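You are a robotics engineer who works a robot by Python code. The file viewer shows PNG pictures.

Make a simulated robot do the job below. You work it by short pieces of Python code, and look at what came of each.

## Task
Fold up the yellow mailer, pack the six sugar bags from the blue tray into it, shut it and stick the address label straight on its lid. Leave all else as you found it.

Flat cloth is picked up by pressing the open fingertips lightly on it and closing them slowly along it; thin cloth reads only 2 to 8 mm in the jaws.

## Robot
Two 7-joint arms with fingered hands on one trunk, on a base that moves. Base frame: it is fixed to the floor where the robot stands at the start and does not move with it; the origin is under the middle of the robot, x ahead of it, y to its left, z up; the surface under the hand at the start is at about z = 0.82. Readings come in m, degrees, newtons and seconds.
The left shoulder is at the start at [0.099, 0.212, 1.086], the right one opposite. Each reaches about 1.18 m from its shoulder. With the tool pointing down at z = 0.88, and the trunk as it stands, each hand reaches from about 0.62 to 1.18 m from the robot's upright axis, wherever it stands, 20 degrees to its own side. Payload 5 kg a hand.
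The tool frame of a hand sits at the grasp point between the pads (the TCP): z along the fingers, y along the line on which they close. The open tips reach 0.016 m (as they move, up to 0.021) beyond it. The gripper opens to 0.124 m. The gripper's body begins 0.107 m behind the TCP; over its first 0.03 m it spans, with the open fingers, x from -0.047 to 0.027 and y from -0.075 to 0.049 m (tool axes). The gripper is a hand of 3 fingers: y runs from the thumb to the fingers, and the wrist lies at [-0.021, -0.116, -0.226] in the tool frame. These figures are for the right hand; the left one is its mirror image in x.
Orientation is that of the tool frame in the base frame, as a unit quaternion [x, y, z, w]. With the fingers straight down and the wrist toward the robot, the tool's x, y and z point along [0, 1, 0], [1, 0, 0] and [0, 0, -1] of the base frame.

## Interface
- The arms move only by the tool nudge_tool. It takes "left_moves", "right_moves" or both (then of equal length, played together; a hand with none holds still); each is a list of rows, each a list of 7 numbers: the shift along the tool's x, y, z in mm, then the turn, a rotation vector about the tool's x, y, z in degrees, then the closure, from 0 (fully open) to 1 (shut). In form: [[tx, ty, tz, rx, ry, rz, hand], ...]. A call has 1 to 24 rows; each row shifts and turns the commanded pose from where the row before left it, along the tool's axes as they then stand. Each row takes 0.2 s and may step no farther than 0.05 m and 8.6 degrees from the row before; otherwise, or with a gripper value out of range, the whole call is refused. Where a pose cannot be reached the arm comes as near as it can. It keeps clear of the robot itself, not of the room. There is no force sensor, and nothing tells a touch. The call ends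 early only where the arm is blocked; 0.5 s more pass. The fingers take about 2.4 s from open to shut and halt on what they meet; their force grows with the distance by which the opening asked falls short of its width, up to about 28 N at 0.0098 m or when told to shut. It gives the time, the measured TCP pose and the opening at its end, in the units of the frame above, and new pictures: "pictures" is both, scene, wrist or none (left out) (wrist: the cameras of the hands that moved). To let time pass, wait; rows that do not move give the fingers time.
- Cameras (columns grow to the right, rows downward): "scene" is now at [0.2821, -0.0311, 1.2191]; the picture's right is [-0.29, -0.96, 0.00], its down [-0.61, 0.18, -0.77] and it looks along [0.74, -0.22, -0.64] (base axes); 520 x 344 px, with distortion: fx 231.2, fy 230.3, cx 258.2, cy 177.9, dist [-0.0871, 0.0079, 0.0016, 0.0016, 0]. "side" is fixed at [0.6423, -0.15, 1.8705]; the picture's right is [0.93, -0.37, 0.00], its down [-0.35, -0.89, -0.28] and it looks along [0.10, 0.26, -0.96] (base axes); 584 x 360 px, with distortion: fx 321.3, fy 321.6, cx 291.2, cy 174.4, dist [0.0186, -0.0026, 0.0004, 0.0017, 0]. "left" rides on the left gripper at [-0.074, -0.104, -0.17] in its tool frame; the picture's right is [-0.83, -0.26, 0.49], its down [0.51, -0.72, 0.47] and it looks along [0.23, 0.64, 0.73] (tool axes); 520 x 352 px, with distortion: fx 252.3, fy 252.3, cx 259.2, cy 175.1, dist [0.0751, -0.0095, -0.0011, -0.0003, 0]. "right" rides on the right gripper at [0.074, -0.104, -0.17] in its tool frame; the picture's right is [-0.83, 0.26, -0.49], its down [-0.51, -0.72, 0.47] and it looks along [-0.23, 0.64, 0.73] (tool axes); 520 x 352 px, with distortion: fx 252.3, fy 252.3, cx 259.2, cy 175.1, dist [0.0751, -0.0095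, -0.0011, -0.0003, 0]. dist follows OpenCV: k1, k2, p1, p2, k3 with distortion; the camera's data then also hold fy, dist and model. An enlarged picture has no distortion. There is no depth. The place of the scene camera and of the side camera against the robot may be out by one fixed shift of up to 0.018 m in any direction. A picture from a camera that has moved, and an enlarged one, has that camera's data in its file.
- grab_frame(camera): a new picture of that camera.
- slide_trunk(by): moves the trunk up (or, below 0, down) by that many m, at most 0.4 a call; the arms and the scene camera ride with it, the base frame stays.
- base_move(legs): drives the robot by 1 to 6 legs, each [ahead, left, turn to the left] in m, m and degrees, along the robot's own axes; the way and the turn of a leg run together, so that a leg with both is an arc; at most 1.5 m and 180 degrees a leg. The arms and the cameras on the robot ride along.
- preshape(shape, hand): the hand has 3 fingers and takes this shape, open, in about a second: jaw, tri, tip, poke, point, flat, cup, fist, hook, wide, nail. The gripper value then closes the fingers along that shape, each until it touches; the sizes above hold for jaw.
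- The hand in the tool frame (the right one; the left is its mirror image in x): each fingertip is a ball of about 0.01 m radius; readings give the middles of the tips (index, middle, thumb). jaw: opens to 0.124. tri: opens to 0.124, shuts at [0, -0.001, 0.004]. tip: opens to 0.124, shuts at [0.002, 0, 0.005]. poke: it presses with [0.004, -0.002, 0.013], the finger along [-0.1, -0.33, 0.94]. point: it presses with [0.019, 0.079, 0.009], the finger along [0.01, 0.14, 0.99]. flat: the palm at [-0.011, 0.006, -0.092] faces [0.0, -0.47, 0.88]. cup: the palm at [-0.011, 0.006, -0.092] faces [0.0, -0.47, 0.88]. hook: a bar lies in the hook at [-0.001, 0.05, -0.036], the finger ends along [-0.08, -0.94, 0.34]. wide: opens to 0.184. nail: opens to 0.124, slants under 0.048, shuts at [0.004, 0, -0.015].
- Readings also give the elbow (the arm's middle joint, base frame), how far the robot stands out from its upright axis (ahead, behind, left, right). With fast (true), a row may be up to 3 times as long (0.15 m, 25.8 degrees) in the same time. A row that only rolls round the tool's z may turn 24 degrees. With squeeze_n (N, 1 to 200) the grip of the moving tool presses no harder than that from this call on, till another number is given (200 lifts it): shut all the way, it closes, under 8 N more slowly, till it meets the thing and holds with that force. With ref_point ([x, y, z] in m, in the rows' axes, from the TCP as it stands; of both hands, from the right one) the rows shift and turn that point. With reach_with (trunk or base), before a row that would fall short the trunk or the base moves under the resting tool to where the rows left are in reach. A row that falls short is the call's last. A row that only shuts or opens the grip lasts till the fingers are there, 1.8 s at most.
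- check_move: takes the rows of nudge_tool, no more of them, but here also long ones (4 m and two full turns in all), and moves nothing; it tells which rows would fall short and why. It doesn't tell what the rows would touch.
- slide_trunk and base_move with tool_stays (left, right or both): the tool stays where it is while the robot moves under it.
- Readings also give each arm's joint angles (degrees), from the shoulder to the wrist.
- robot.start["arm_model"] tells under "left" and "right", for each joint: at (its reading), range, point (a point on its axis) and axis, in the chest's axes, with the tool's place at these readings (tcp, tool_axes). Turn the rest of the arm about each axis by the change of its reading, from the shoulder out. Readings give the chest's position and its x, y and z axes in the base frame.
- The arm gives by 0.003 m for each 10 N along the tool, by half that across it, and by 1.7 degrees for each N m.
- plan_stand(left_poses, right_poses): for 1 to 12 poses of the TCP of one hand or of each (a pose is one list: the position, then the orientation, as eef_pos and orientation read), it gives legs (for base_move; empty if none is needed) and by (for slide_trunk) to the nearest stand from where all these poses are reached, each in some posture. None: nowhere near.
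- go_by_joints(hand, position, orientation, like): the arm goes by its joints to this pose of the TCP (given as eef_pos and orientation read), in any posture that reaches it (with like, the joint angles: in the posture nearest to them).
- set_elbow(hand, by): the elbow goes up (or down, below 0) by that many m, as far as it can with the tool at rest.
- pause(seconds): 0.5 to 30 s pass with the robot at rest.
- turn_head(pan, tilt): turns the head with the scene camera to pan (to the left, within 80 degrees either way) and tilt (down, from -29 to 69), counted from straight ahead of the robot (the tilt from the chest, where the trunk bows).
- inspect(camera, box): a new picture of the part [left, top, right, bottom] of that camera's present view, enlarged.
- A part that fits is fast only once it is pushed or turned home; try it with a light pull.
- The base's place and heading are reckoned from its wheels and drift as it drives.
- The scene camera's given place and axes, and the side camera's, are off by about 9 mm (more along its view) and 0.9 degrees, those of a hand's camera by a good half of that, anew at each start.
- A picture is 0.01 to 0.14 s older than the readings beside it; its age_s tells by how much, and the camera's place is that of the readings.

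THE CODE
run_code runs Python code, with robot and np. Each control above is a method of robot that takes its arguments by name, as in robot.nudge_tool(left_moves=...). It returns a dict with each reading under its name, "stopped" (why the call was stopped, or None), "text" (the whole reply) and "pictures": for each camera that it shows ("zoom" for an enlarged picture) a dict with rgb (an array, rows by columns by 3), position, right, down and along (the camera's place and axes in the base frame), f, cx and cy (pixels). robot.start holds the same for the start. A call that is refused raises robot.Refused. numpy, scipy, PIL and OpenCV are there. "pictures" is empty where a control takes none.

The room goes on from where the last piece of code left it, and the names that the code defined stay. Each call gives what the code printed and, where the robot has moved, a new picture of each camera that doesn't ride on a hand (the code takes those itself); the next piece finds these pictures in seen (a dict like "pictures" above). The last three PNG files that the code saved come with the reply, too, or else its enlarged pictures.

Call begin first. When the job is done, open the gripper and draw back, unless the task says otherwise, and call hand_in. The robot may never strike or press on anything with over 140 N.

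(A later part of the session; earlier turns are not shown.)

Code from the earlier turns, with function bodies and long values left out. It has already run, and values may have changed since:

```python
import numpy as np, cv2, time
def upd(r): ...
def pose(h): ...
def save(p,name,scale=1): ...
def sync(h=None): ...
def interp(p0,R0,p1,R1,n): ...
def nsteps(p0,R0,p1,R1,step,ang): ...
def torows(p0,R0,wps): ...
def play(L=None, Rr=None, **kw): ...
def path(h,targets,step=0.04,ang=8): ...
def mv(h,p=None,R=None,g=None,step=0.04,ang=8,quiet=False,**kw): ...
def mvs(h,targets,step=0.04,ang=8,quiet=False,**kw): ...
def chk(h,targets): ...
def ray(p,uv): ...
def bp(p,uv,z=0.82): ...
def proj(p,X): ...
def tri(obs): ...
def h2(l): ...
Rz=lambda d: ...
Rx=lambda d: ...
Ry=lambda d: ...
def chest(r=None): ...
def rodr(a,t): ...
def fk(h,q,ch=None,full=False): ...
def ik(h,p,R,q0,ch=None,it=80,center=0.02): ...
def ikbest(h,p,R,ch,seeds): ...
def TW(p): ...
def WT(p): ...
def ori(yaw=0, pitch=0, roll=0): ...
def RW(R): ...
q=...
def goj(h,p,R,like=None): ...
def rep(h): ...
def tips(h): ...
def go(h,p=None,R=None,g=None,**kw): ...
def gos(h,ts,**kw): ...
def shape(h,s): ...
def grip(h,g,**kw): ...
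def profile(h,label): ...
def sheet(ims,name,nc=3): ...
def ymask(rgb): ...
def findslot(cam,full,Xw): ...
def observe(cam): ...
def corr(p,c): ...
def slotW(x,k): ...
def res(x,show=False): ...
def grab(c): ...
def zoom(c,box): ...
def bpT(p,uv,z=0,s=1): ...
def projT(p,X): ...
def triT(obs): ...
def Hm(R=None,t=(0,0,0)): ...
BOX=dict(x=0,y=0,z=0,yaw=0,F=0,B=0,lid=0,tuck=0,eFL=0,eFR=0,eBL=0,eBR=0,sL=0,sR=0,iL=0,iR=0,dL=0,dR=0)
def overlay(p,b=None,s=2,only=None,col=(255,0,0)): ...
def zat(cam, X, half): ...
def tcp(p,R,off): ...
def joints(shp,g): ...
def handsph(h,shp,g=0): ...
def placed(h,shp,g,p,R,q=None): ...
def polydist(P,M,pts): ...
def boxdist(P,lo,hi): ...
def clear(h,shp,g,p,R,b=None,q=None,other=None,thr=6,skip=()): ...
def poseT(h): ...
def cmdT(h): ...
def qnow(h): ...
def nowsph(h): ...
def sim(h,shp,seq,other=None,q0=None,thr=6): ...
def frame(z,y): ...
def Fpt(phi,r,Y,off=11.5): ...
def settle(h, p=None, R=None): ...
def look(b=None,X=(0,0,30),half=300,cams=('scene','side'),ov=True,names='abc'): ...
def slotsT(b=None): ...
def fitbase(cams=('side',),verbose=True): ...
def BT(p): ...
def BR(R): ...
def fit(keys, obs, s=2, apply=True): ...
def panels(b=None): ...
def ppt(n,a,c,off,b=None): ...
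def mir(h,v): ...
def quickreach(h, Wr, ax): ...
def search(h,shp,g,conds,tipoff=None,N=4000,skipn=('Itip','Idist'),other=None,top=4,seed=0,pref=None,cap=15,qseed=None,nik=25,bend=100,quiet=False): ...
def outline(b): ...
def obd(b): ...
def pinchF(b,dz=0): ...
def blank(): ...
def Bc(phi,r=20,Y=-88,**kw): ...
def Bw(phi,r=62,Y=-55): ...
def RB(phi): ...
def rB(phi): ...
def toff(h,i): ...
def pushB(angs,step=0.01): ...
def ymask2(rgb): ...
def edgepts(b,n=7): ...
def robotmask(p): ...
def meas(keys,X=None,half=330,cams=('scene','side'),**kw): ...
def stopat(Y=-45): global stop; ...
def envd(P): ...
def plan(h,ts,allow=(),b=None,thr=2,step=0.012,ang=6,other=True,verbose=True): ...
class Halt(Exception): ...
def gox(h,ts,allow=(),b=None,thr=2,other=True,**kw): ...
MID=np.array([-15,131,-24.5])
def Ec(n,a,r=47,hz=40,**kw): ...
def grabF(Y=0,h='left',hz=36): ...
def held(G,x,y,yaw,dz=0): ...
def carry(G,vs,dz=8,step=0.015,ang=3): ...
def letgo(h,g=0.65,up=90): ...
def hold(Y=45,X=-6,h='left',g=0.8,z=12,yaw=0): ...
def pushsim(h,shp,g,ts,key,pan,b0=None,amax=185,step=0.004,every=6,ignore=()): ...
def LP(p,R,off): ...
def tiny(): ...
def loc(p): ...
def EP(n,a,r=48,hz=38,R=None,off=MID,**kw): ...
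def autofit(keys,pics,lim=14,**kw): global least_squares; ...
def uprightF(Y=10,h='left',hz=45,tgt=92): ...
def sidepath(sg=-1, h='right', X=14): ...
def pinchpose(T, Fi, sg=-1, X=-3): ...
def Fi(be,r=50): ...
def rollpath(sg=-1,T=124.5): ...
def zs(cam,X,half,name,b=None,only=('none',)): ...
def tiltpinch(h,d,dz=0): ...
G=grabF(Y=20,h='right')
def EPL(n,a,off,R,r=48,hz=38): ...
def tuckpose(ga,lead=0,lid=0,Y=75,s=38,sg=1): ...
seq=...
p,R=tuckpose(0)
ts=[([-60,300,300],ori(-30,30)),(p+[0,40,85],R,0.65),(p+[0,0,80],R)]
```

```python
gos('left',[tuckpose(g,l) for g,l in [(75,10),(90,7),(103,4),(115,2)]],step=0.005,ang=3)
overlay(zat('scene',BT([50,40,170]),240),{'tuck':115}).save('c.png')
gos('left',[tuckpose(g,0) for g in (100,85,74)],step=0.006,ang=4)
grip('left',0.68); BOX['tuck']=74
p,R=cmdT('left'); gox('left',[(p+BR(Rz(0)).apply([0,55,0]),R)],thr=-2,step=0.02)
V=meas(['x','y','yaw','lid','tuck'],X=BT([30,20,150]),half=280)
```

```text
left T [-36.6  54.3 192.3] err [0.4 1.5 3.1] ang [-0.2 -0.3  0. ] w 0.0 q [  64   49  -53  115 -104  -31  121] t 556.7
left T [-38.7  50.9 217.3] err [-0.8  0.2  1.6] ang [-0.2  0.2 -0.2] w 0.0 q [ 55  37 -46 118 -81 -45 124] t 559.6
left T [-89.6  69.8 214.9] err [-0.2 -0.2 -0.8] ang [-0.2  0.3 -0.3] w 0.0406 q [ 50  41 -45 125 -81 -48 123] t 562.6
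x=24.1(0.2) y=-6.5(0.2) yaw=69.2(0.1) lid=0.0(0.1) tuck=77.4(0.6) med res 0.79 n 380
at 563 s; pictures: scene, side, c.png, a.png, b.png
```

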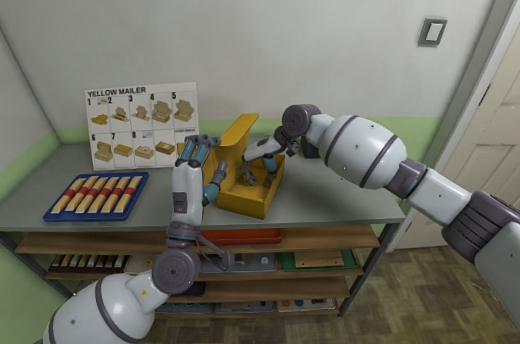

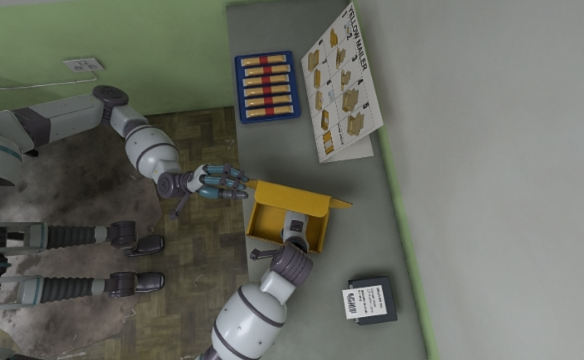

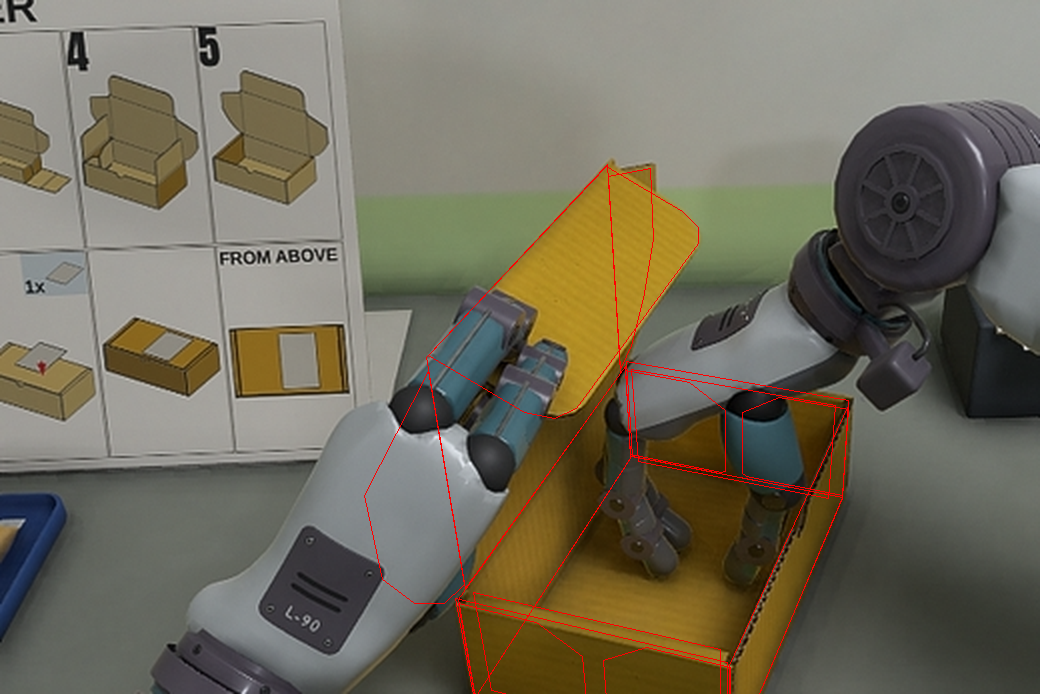

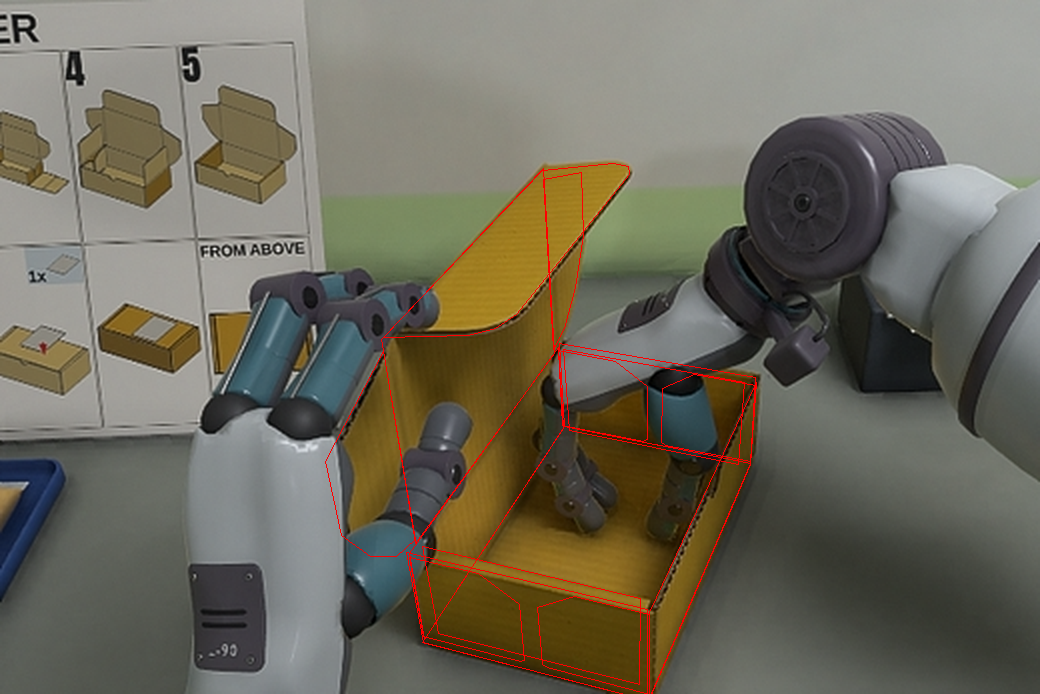

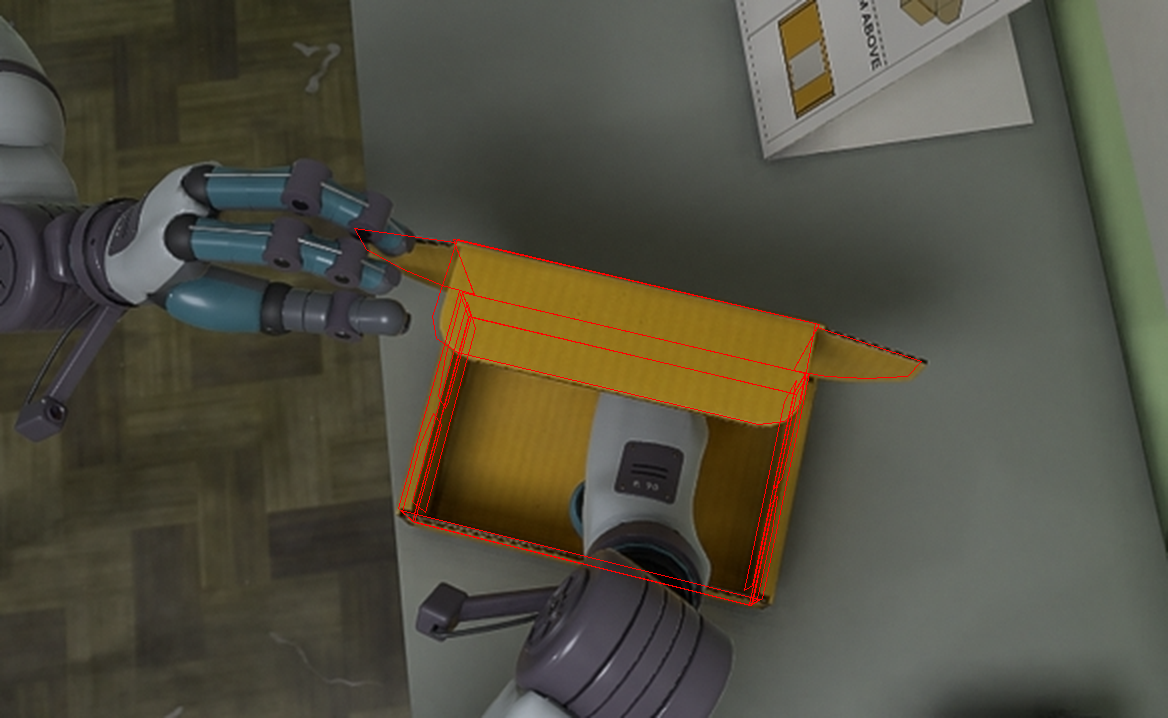

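```python
def flatori(f,n):
    # flat hand with its fingers along f and its palm facing n (box-local vectors)
    f=np.array(f,float); f/=np.linalg.norm(f); n=np.array(n,float); n-=f*(n@f); n/=np.linalg.norm(n)
    return frame(0.64*f+0.77*n,0.77*f-0.64*n)
def dustpath(sg,h,angs,c=47,a=58,lid=0):
    out=[]; off=mir(h,MID); n='dL' if sg>0 else 'dR'
    for al in angs:
        ps=np.radians(np.interp(al,[0,60,140],[25,15,-5])); R=BR(flatori([-np.sin(ps),-sg*np.cos(ps),-0.12],[-1,0,0]))
        out.append((tcp(ppt(n,a,c*sg,-11.5,{n:al,'lid':lid}),R,off),R))
    return out
DP=dustpath(1,'left',[0,15,30,45,60,75,90,105,120,137])
p,R=cmdT('left'); b_=BR(Rz(0)); p1=p+b_.apply([-10,45,45])
gox('left',[(p+b_.apply([-12,25,0]),R),(p1,R),(BT([130,190,290]),BR(ori(-110,50))),(BT([200,230,200]),BR(ori(-115,30)))],thr=-1)
shape('left','flat'); upd(robot.pause(seconds=1))
pre=[(DP[0][0]+b_.apply([60,20,0]),DP[0][1]),(DP[0][0]+b_.apply([12,0,0]),DP[0][1])]
print(plan('left',pre)); pushsim('left','flat',0,pre[-1:]+DP,'dL',['dL']); print(plan('left',pre+DP,allow=('dL',))); tiny()
```

```text
left T [-119.3  260.9  197.8] err [ 0.6 -1.2 -2.2] ang [-0.2 -0.  -0.5] w 0.0406 q [ 138   83 -113  121  116  -19  -29] t 567.4
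left plan: n=21 ok | near 
True
   dL 0 Mtip 0 {}
   dL 15 Mtip 0 {}
   dL 30 Mtip 0 {}
   dL 45 Mtip 0 {}
   dL 60 Mtip 0 {}
   dL 75 Mtip 0 {}
   dL 90 Mtip 0 {}
   dL 105 Mtip -0 {}
   dL 120 Mtip -0 {}
   dL 137 Mtip -0 {}
left plan: n=40 ok | near dL-Mmid -12@24
True
at 569 s; pictures: scene, side, t.png
```

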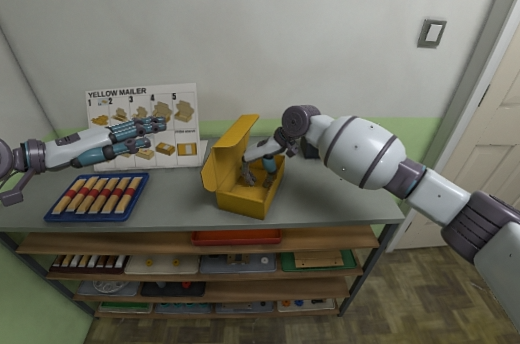

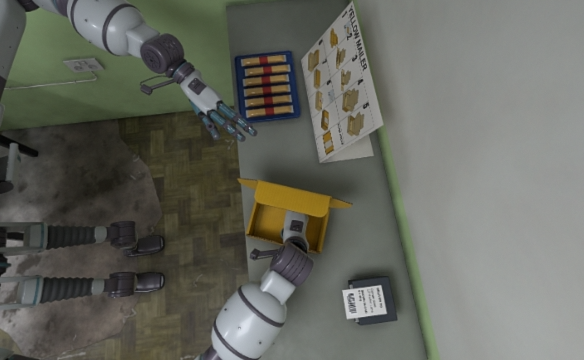

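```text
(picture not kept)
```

```python
gox('left',pre[:1]); settle('left'); gox('left',pre[1:],step=0.02)
gos('left',DP[:5],step=0.008)
BOX.update(dL=50,lid=8)
V=meas(['x','y','yaw','lid'],X=BT([30,40,130]),half=260)
```

```text
left T [-214.7  172.7  161.2] err [ 0.1 -0.9  1. ] ang [-0.3  0.3 -0. ] w 0.0001 q [ 37  77 -26 124 165 -20  -4] t 573.1
left T [-211.6  122.2  159. ] err [ 1.5  0.6 -1.2] ang [-0.4 -0.3  0.1] w 0.0001 q [ 43  71 -31 126 144 -15  14] t 575.5
left T [-216.9   42.2  156.9] err [ 0.8  2.6 -0.6] ang [0.1 0.3 0.7] w 0.0001 q [ 80  71 -77 135 145  16  13] t 578.8
x=24.2(0.2) y=-6.7(0.2) yaw=69.3(0.1) lid=7.0(0.1) med res 0.82 n 441
at 579 s; pictures: scene, side, a.png, b.png
```

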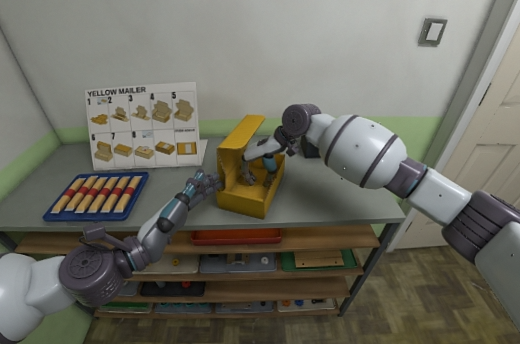

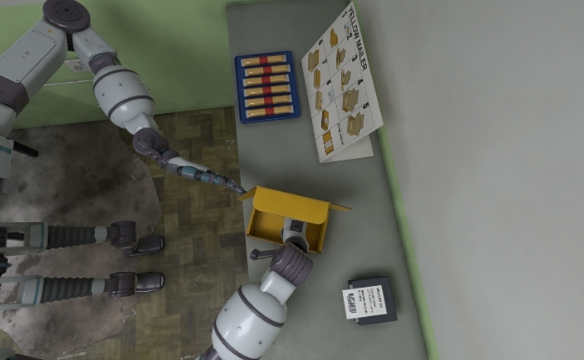

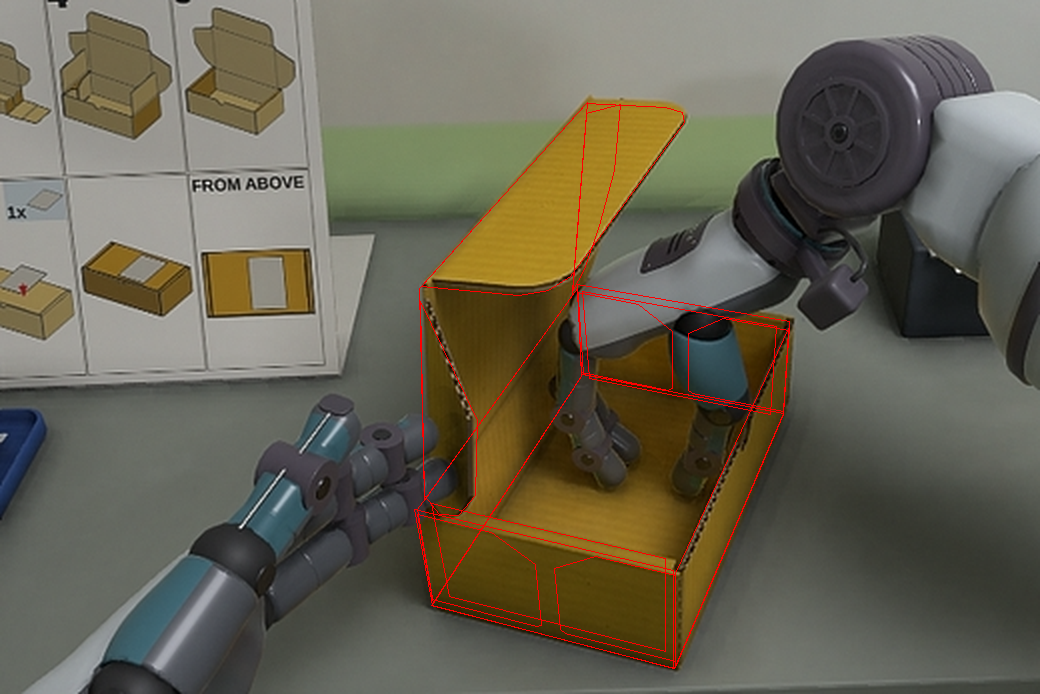

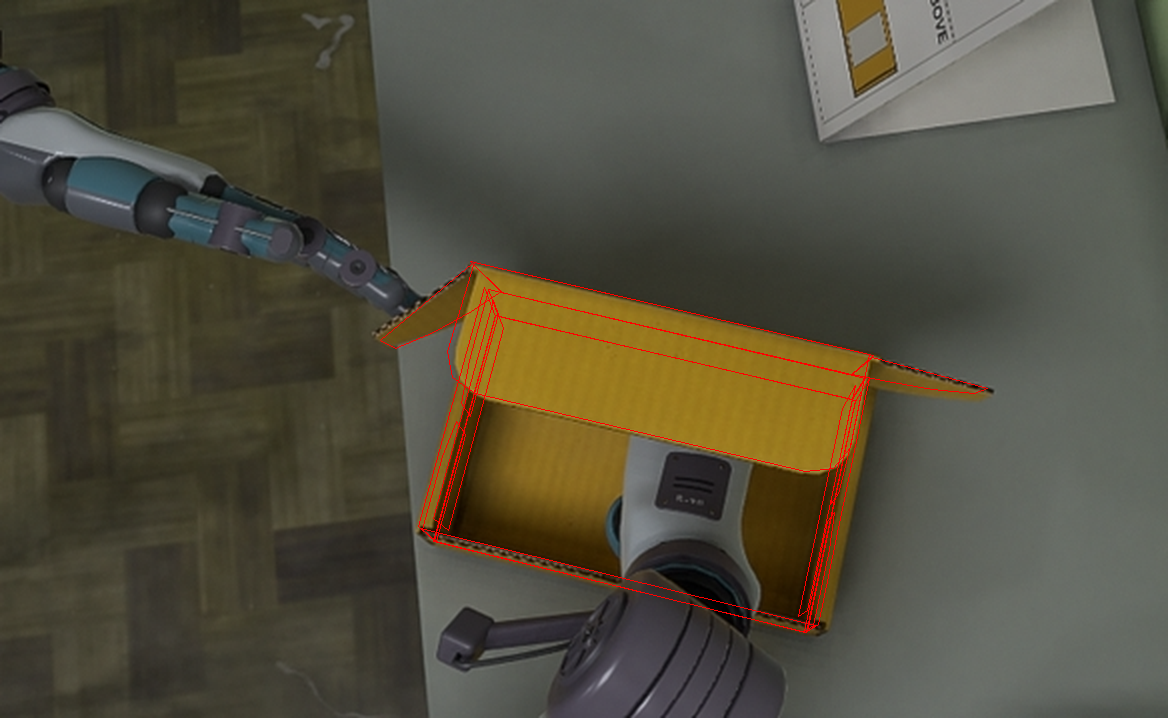

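```python
DP2=dustpath(1,'left',[75,90,105,120,132,142])
gox('left',DP2,allow=('dL',),step=0.008)
zs('side',BT([30,60,130]),220,'c.png',{'dL':135,'lid':-5},only=None)
gox('left',dustpath(1,'left',[125,105,85,72]),allow=('dL',),step=0.01)
BOX.update(dL=88,lid=0)
V=meas(['x','y','yaw','lid'],X=BT([30,40,130]),half=260)
```

```text
left T [-142.   -28.8  152.7] err [-1.6 -0.9 -0.5] ang [-0.2 -0.3  0.1] w 0.0001 q [ 87  54 -84 134 157  50  -2] t 582.6
left T [-210.7   23.8  155.8] err [-0.3  0.1 -1. ] ang [-0.1 -0.1 -0.2] w 0.0001 q [ 82  68 -80 136 148  22   9] t 585.0
x=26.8(0.3) y=-7.8(0.2) yaw=69.4(0.1) lid=-1.3(0.1) med res 1.13 n 433
at 585 s; pictures: scene, side, c.png, a.png, b.png
```

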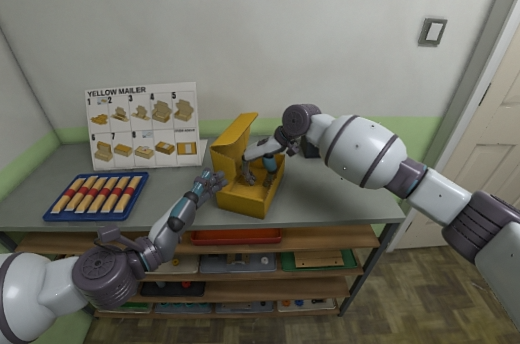

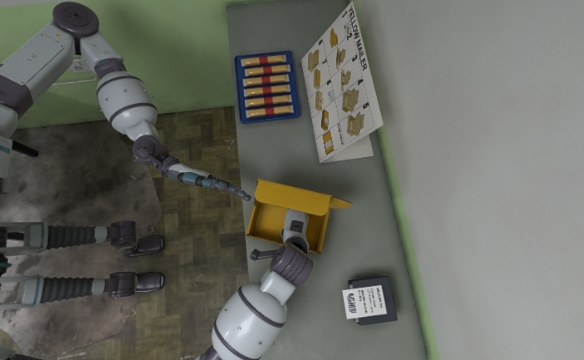

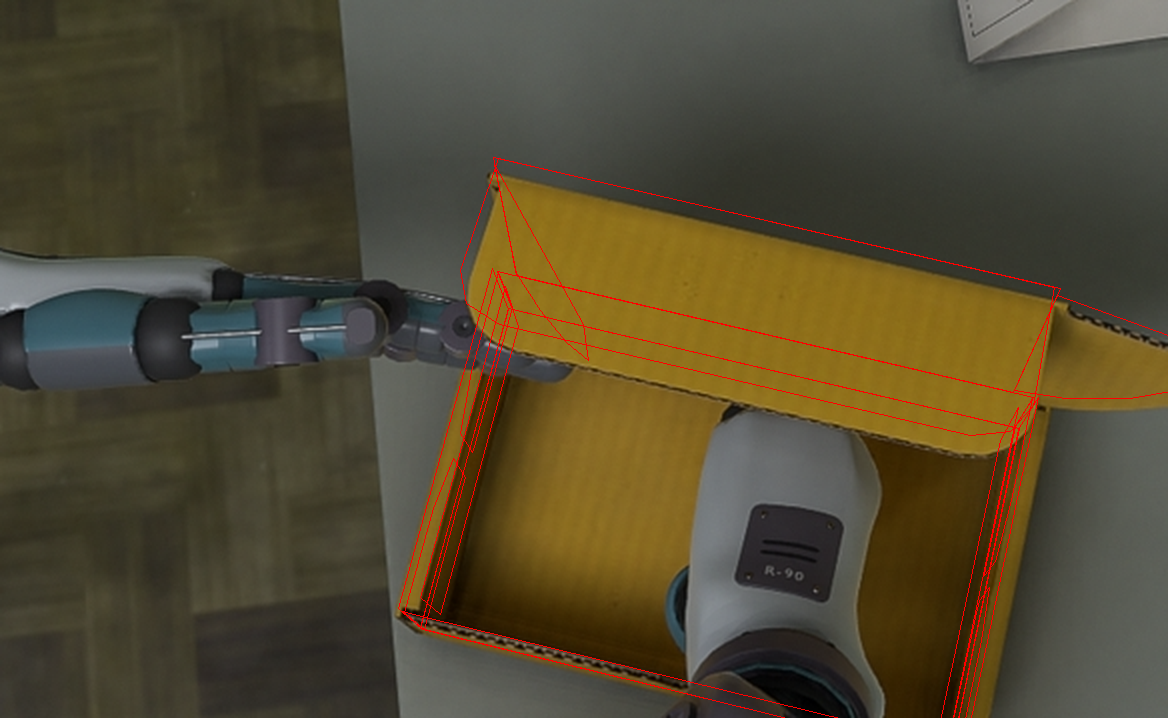

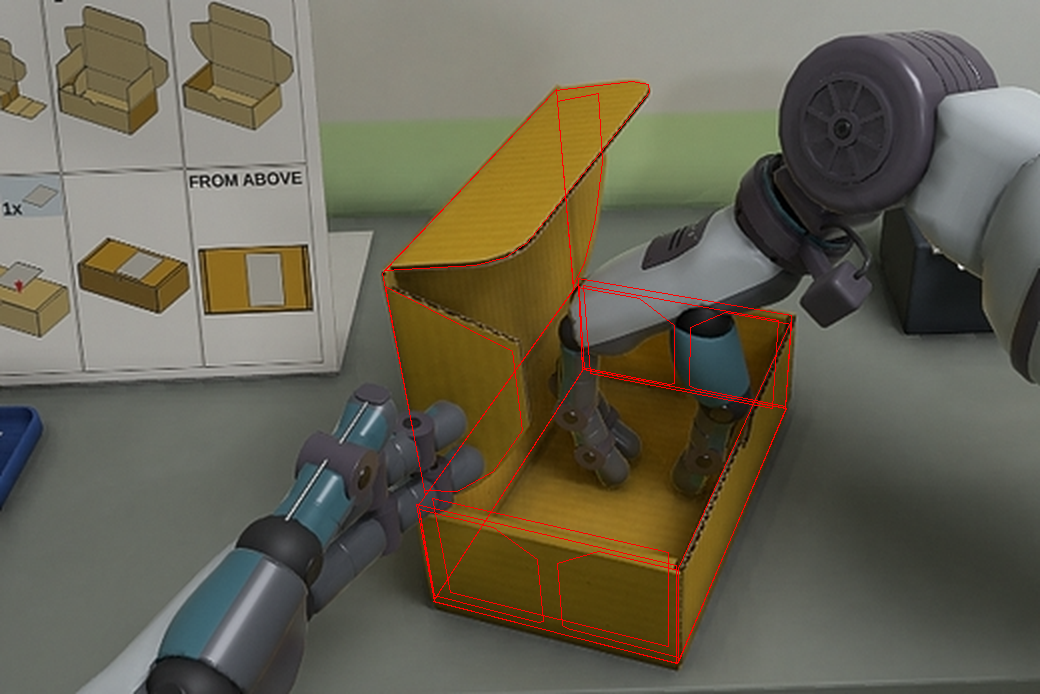

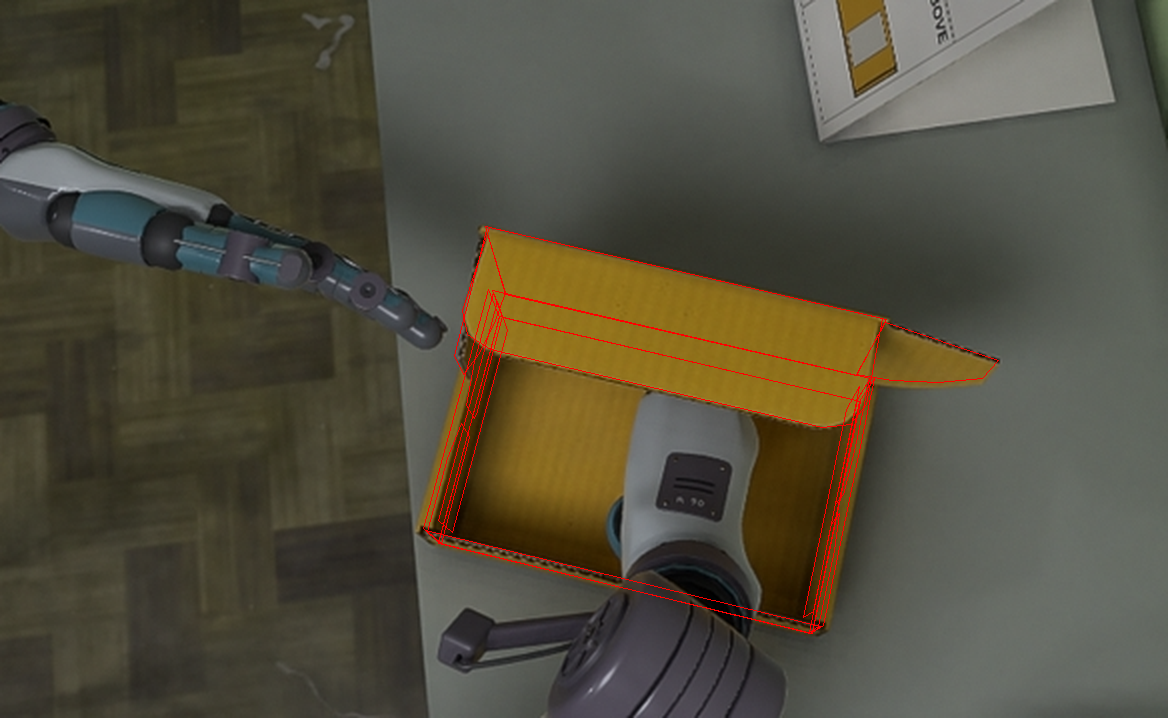

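```python
BOX['dL']=90
p,R=cmdT('left')
gox('left',[(p+b_.apply([30,25,0]),R),(DP[0][0]+b_.apply([60,20,0]),DP[0][1])])
gox('left',[([-180,300,200],ori(-45,10))]); print(np.round(qnow('left')))
shape('left','jaw'); grip('left',0.65)
p,R=cmdT('right'); l=loc(p)
gox('right',[(BT([l[0],l[1],60]),R)],allow=('base','table'),step=0.02)
gox('right',[(BT([-25,l[1],95]),R),(BT([-70,-20,110]),R)],step=0.02)
V=meas(['x','y','yaw','lid'],X=BT([0,0,100]),half=280,cams=('side',))
G=grabF(Y=20,h='right')
carry(G,[(25,-20,35),(20,-20,-5)])
letgo('right',up=70); gox('right',[([-140,-150,130],ori(10,0)),([-150,-340,190],ori(45,0))])
V=meas(['x','y','yaw','lid'],X=BT([0,0,100]),half=280)
```

```text
left T [-215.1  175.9  156. ] err [-0.3  2.3 -4.2] ang [-0.  -0.1 -0.3] w 0.0001 q [ 92  84 -88 123  22  22 141] t 587.6
left T [-180.1  301.4  199.1] err [-0.1  1.4 -0.9] ang [-0.3 -0.2 -0.2] w 0.0001 q [ 147   85 -113  124  -79   44  170] t 590.8
[ 147.   85. -113.  124.  -79.   44.  170.]
right T [ 40.3 -24.6  60.6] err [1.  1.  0.6] ang [ 0.   0.3 -0.1] w 0.0255 q [ 97  29 -62  82  82 -68 -25] t 595.4
right plan: n=8 BAD tuck-palm 2@3 | near 
Traceback (most recent call last):
  File "code100", line 9, in <module>
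    gox('right',[(BT([-25,l[1],95]),R),(BT([-70,-20,110]),R)],step=0.02)
    ~~~^^^^^^^^^^^^^^^^^^^^^^^^^^^^^^^^^^^^^^^^^^^^^^^^^^^^^^^^^^^^^^^^^
  File "code54", line 26, in gox
    if not plan(h,ts,allow,b,thr,other=other,verbose=False): raise Halt('not moved')
                                                             ^^^^^^^^^^^^^^^^^^^^^^^
Halt: not moved
at 595 s; pictures: scene, side
```

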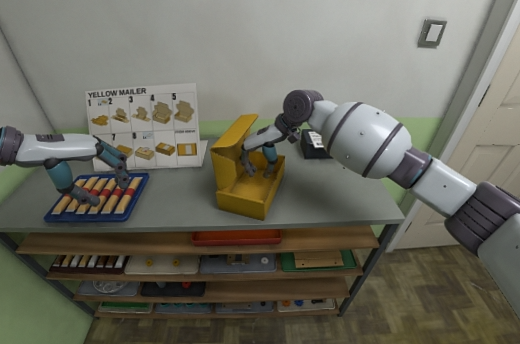

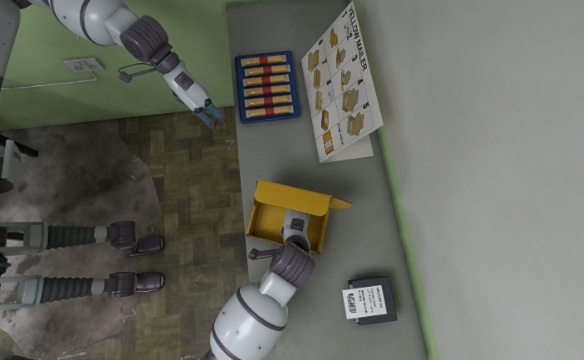

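```python
print(BOX)
rep('left'); rep('right')
```

```text
{'x': np.float64(26.841694736843735), 'y': np.float64(-7.810721024739784), 'z': 0, 'yaw': np.float64(69.43402181489581), 'F': np.float64(89.80030544486762), 'B': np.float64(90.44351816212655), 'lid': np.float64(-1.297856129028385), 'tuck': np.float64(77.36249050576961), 'eFL': 90, 'eFR': 90, 'eBL': 90, 'eBR': 90, 'sL': 90, 'sR': 90, 'iL': 180, 'iR': 180, 'dL': 90, 'dR': 0, 'pitch': 0}
left T [-178.   299.7  197.5] err [ 2.  -0.3 -2.5] ang [-0.4 -0.1 -0.2] w 0.0437 q [ 147   85 -113  124  -79   45  170] t 595.4
right T [ 40.3 -24.6  60.6] err [1.  1.  0.6] ang [ 0.   0.3 -0.1] w 0.0255 q [ 97  29 -62  82  82 -68 -25] t 595.4
at 595 s; pictures: none, as the robot has not moved
```

```python
print(loc(poseT('right')[0]))
R0=BR(ori(0,0))
for way in ([(-32,-20,75),(-45,-20,92),(-70,-20,110)],[(-30,-20,68),(-42,-20,90),(-60,-20,100),(-75,-20,120)]):
    print(plan('right',[(BT(p),R0) for p in way]))
```

```text
[-10.9883 -18.5018  60.6   ]
right plan: n=8 ok | near F-Ttip 2@3
True
right plan: n=10 BAD F-Tdist 1@1 | near 
False
at 595 s; pictures: scene, side
```

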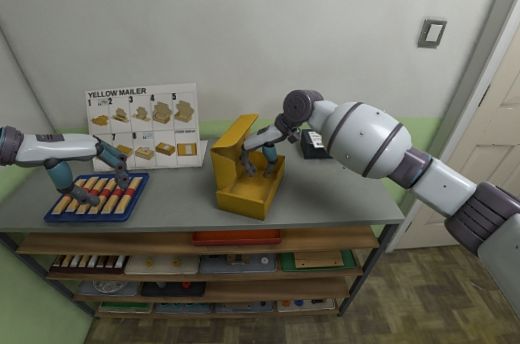

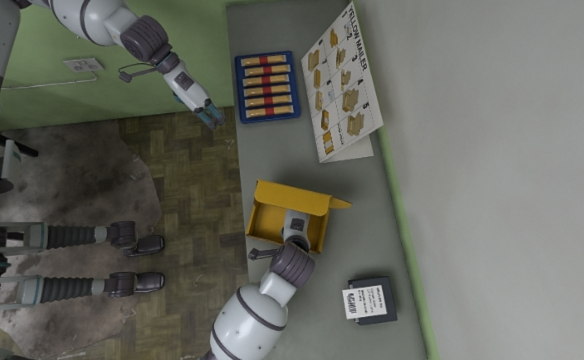

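```python
gox('right',[(BT(p),R0) for p in [(-28,-20,75),(-42,-20,94),(-70,-20,112)]],thr=1,step=0.015)
rep('right')
r=goj('left',[-170,320,230],ori(-45,0)); rep('left'); print(r['stopped'])
```

```text
right T [ 19.7 -79.5 113.6] err [-1.3  0.8  1.6] ang [ 0.1  0.2 -0.1] w 0.0255 q [ 99  35 -59  88  85 -73 -24] t 597.2
right T [ 19.7 -79.5 113.6] err [-1.3  0.8  1.6] ang [ 0.1  0.2 -0.1] w 0.0255 q [ 99  35 -59  88  85 -73 -24] t 597.2
like [ 87.  76. -38. 119.  95. -73.  -5.] 4.2976168288082694e-16 25.34837875996749
left T [-170.1  320.3  229.8] err [0. 0. 0.] ang [0. 0. 0.] w 0.0438 q [ 89  76 -40 119  96 -72  -5] t 603.7
None
at 604 s; pictures: scene, side
```

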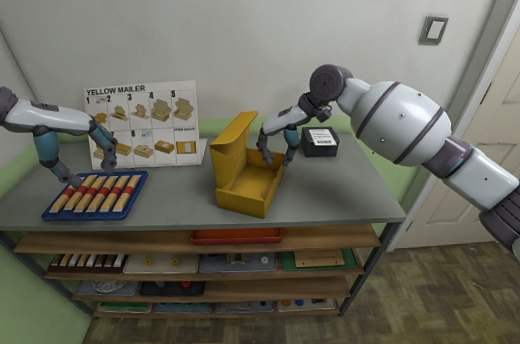

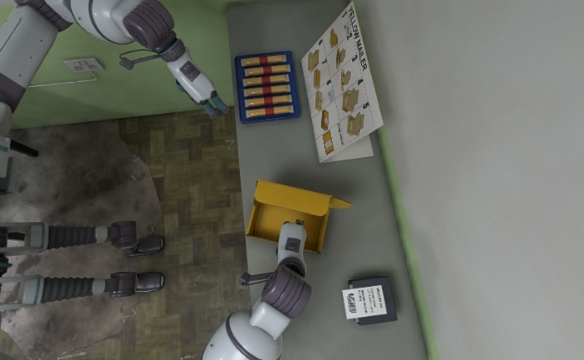

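```python
G=grabF(Y=20,h='right'); rep('right')
carry(G,[(25,-20,35),(20,-20,-5)]); rep('right')
letgo('right',up=70)
```

```text
right T [ 19.6 -78.8 116.8] err [-1.2  2.1 -0.7] ang [ 0.   0.3 -0.1] w 0.0433 q [100  35 -59  88  86 -73 -24] t 605.3
right T [ 21.6 -82.4  37.5] err [ 0.9 -1.4  0. ] ang [ 0.1 -0.1 -0.1] w 0.0434 q [ 95  35 -61  87  83 -68 -27] t 607.5
right T [ 21.6 -82.3  37.7] err [ 0.8 -1.3  0.2] ang [-0.  -0.2 -0.1] w 0.0 q [ 95  35 -60  87  83 -68 -27] t 609.7
right T [-51.1 -34.3  38.3] err [ 1.  -0.6  0.8] ang [-0.2 -0.3  0. ] w 0.0 q [ 90  30 -65 111  31 -96  70] t 616.2
right T [-51.1 -34.3  38.3] err [ 1.  -0.6  0.8] ang [-0.2 -0.3  0. ] w 0.0 q [ 90  30 -65 111  31 -96  70] t 616.2
at 619 s; pictures: scene, side
```

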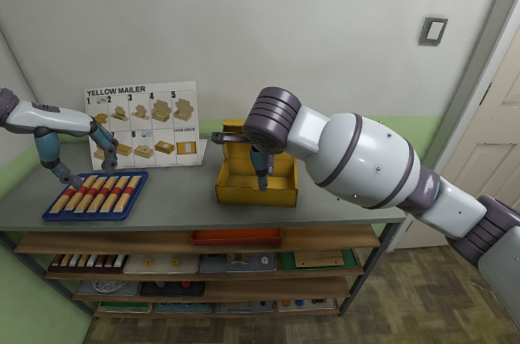

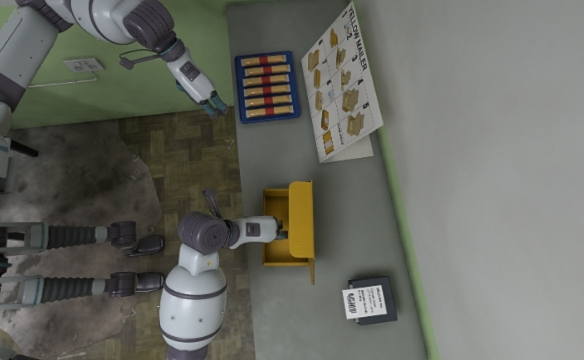

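```python
gox('right',[([-140,-150,130],ori(10,0)),([-150,-340,190],ori(45,0))])
meas(['x','y','yaw','lid','tuck'],BT([0,0,80]),200,['scene','side'])
print(BOX)
```

```text
right T [-150.3 -340.8  190.5] err [-0.3 -0.8  0.5] ang [ 0.2 -0.4  0. ] w 0.0452 q [ 85  74 -41 118  91 -69  -6] t 621.4
x=17.8(0.3) y=-25.2(0.2) yaw=-6.8(0.1) lid=-1.0(0.2) tuck=80.1(2.3) med res 0.66 n 374
{'x': np.float64(17.82092569207933), 'y': np.float64(-25.21868171235799), 'z': 0, 'yaw': np.float64(-6.844821438279307), 'F': np.float64(89.80030544486762), 'B': np.float64(90.44351816212655), 'lid': np.float64(-0.9917678306371563), 'tuck': np.float64(80.11596775788978), 'eFL': 90, 'eFR': 90, 'eBL': 90, 'eBR': 90, 'sL': 90, 'sR': 90, 'iL': 180, 'iR': 180, 'dL': 90, 'dR': 0, 'pitch': 0}
at 621 s; pictures: scene, side, a.png, b.png
```

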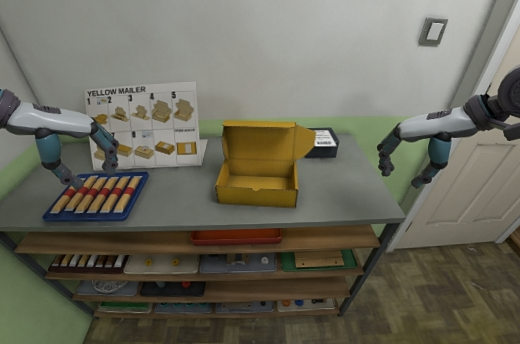

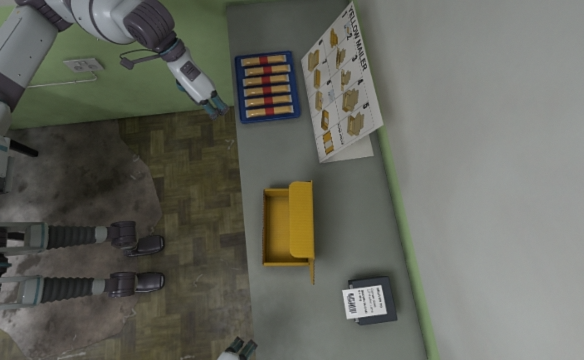

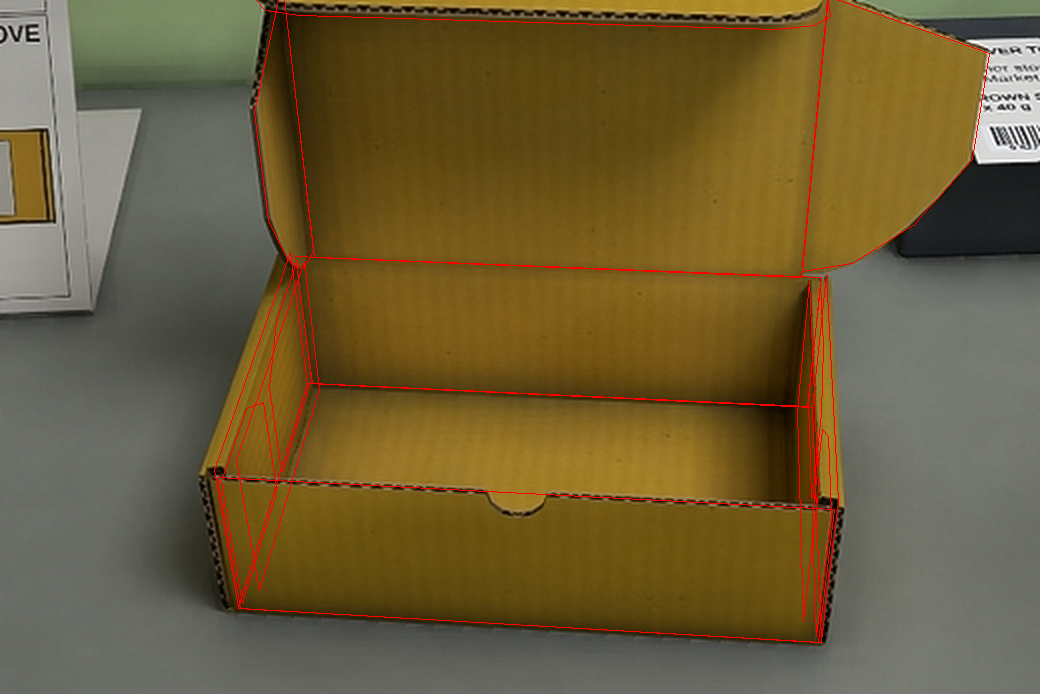

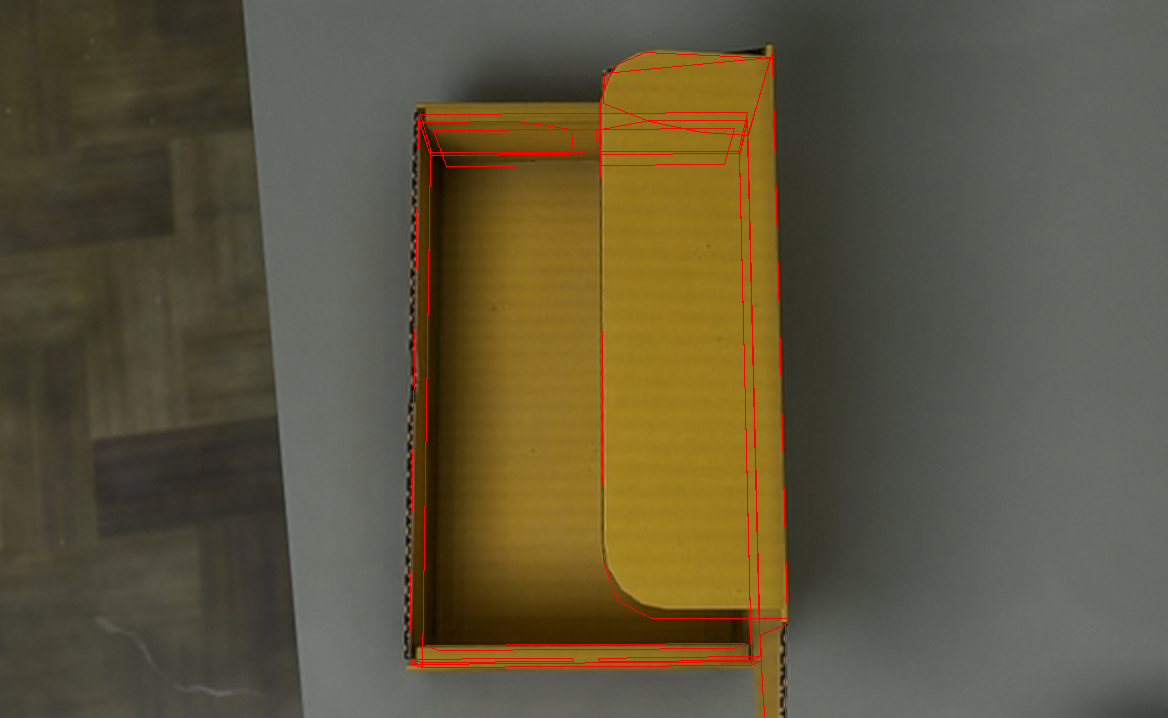

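```python
BOX['tuck']=77.5
gox('left',[([-140,150,150],ori(-10,0))])
G=grabF(Y=-20,h='left'); rep('left')
carry(G,[(22,-20,-35),(28,-15,-66)]); rep('left')
letgo('left',up=70)
```

```text
left T [-143.1  149.2  151.5] err [-3.1 -0.8  1.5] ang [ 0.2  0.  -0.3] w 0.0438 q [ 89  53 -50 130  52 -90  52] t 623.0
left T [-51.4   4.5 117.5] err [-1.5  1.4  0. ] ang [-0.1 -0.1 -0.4] w 0.0438 q [ 94  32 -59 113  41 -94  57] t 625.3
left T [-50.3   1.6  37. ] err [-0.4 -1.4 -0.5] ang [-0.2 -0.   0.1] w 0.0438 q [ 89  32 -63 112  35 -88  58] t 627.5
left T [-50.1   1.8  36.7] err [-0.1 -1.2 -0.8] ang [-0.2  0.1  0.1] w 0.0012 q [ 89  32 -62 112  35 -88  58] t 629.9
left T [15.6 56.1 37.1] err [-1.9 -1.5 -0.4] ang [-0.   0.1  0.2] w 0.001 q [ 94  36 -61  89  82 -66 -22] t 635.0
left T [15.6 56.1 37.1] err [-1.9 -1.5 -0.4] ang [-0.   0.1  0.2] w 0.001 q [ 94  36 -61  89  82 -66 -22] t 635.0
at 638 s; pictures: scene, side
```

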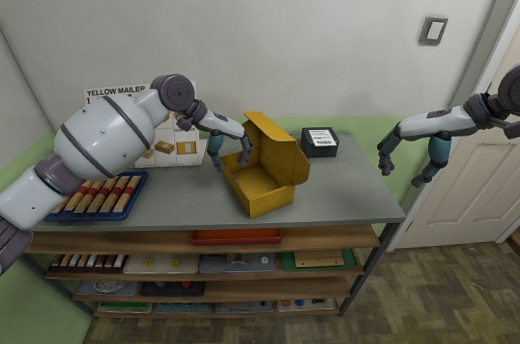

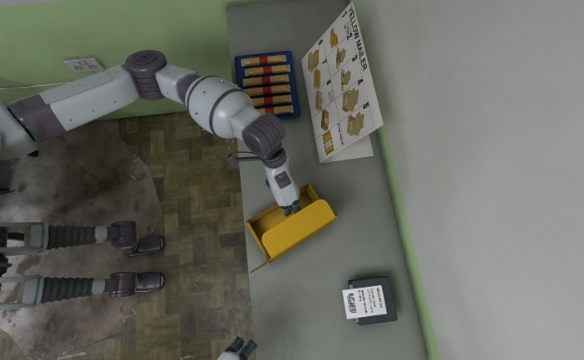

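```python
meas(['x','y','yaw','lid'],BT([0,0,80]),220,['scene','side'])
print(loc(poseT('left')[0]))
R0=BR(ori(0,0)); 
print(plan('left',[(BT(p),R0,0.8) for p in [(-66,20,110),(-42,20,94),(-28,20,75),(-12,20,55),(-12,20,26)]],thr=1))
```

```text
x=27.8(0.3) y=-13.6(0.2) yaw=-65.3(0.1) lid=-1.4(0.2) med res 0.96 n 360
[-66.656   19.6457 108.    ]
left plan: n=12 ok | near F-Ttip 6@4
True
at 638 s; pictures: scene, side, a.png, b.png
```

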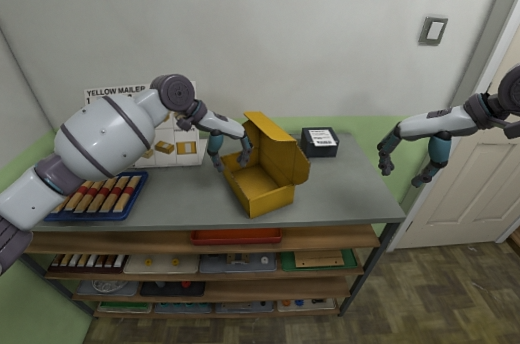

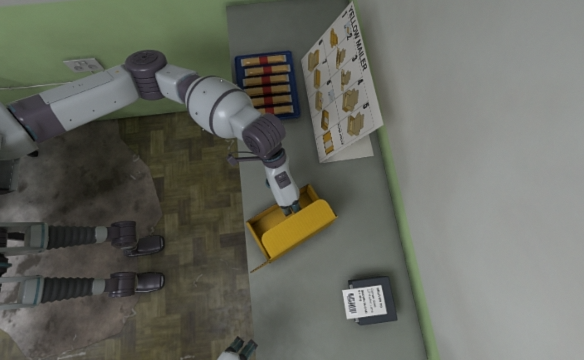

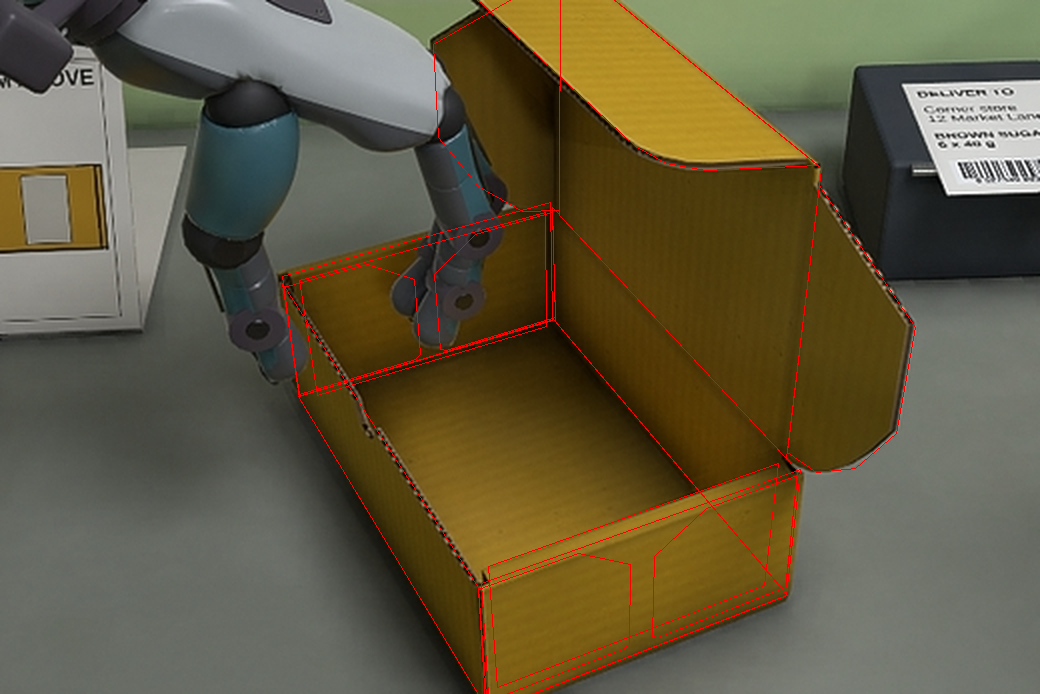

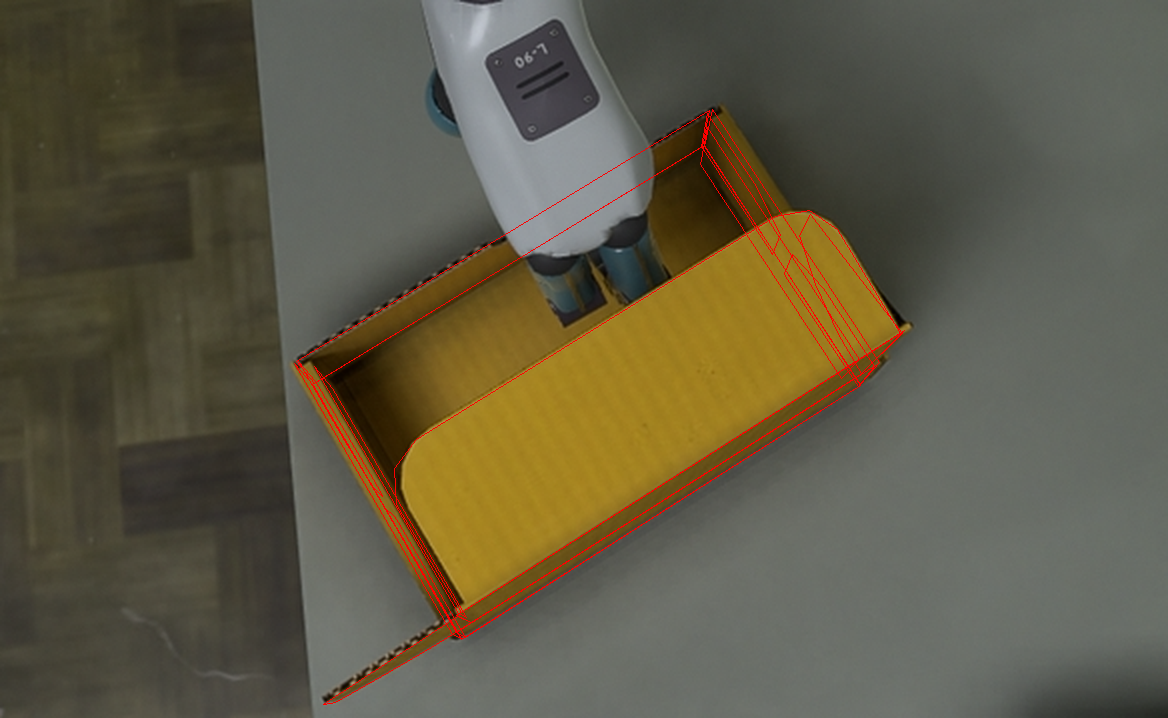

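```python
gox('left',[(BT(p),R0,0.8) for p in [(-66,20,110),(-42,20,94),(-28,20,75),(-12,20,55),(-12,20,26)]],thr=1,step=0.02)
gos('left',[(BT((-12,20,11.5)),R0)],step=0.005)
angs=[0,15,30,45,60,75,90,105,120,132,142]
DP=dustpath(-1,'right',angs)
print(np.round(DP[0][0]),np.round(DP[-1][0]))
pre=[(DP[0][0]+Rz(BOX['yaw']).apply([60,20,0]),DP[0][1]),(DP[0][0]+Rz(BOX['yaw']).apply([12,0,0]),DP[0][1])]
for p,R in pre+DP:
    q,e,m=ik('right',TW(p),RW(R),qnow('right') if p is pre[0][0] else q,it=60); print(np.round(p),np.round(q),round(e,4),round(m))
```

```text
left T [41.3  3.6 26.2] err [ 0.3 -2.   0.2] ang [-0.1  0.2  0.2] w 0.0243 q [ 95  30 -62  83  78 -66 -21] t 640.1
left T [41.2  5.1 18.8] err [ 0.3 -0.5  7.3] ang [0.2 0.2 0.2] w 0.0248 q [ 94  30 -62  83  78 -66 -22] t 641.2
[-205. -147.  160.] [-138.   -4.  153.]
[-162. -193.  160.] [ 37.  43.  -2. 115. 108. -51.  40.] 0.0 29
[-200. -158.  160.] [ 33.  35.   2. 122.  99. -55.  46.] 0.0 22
[-205. -147.  160.] [ 33.  33.   3. 124.  97. -56.  48.] 0.0 20
[-212. -130.  160.] [ 31.  33.   1. 127.  92. -53.  51.] 0.0 17
[-215. -112.  159.] [ 30.  33.  -1. 129.  86. -49.  55.] 0.0 15
[-214.  -94.  158.] [ 30.  34.  -4. 131.  80. -45.  60.] 0.0 13
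[-210.  -76.  157.] [ 31.  34.  -7. 132.  72. -42.  66.] 0.0 12
[-202.  -57.  157.] [ 32.  31. -10. 134.  61. -42.  72.] 0.0 10
[-191.  -39.  156.] [ 33.  27. -12. 134.  51. -43.  77.] 0.0 10
[-177.  -25.  155.] [ 33.  23. -13. 134.  43. -45.  81.] 0.0 10
[-162.  -13.  154.] [ 34.  19. -15. 134.  35. -46.  84.] 0.0 10
[-149.   -7.  154.] [ 35.  17. -16. 133.  29. -47.  87.] 0.0 11
[-138.   -4.  153.] [ 36.  16. -17. 132.  25. -47.  89.] 0.0 12
at 641 s; pictures: scene, side
```

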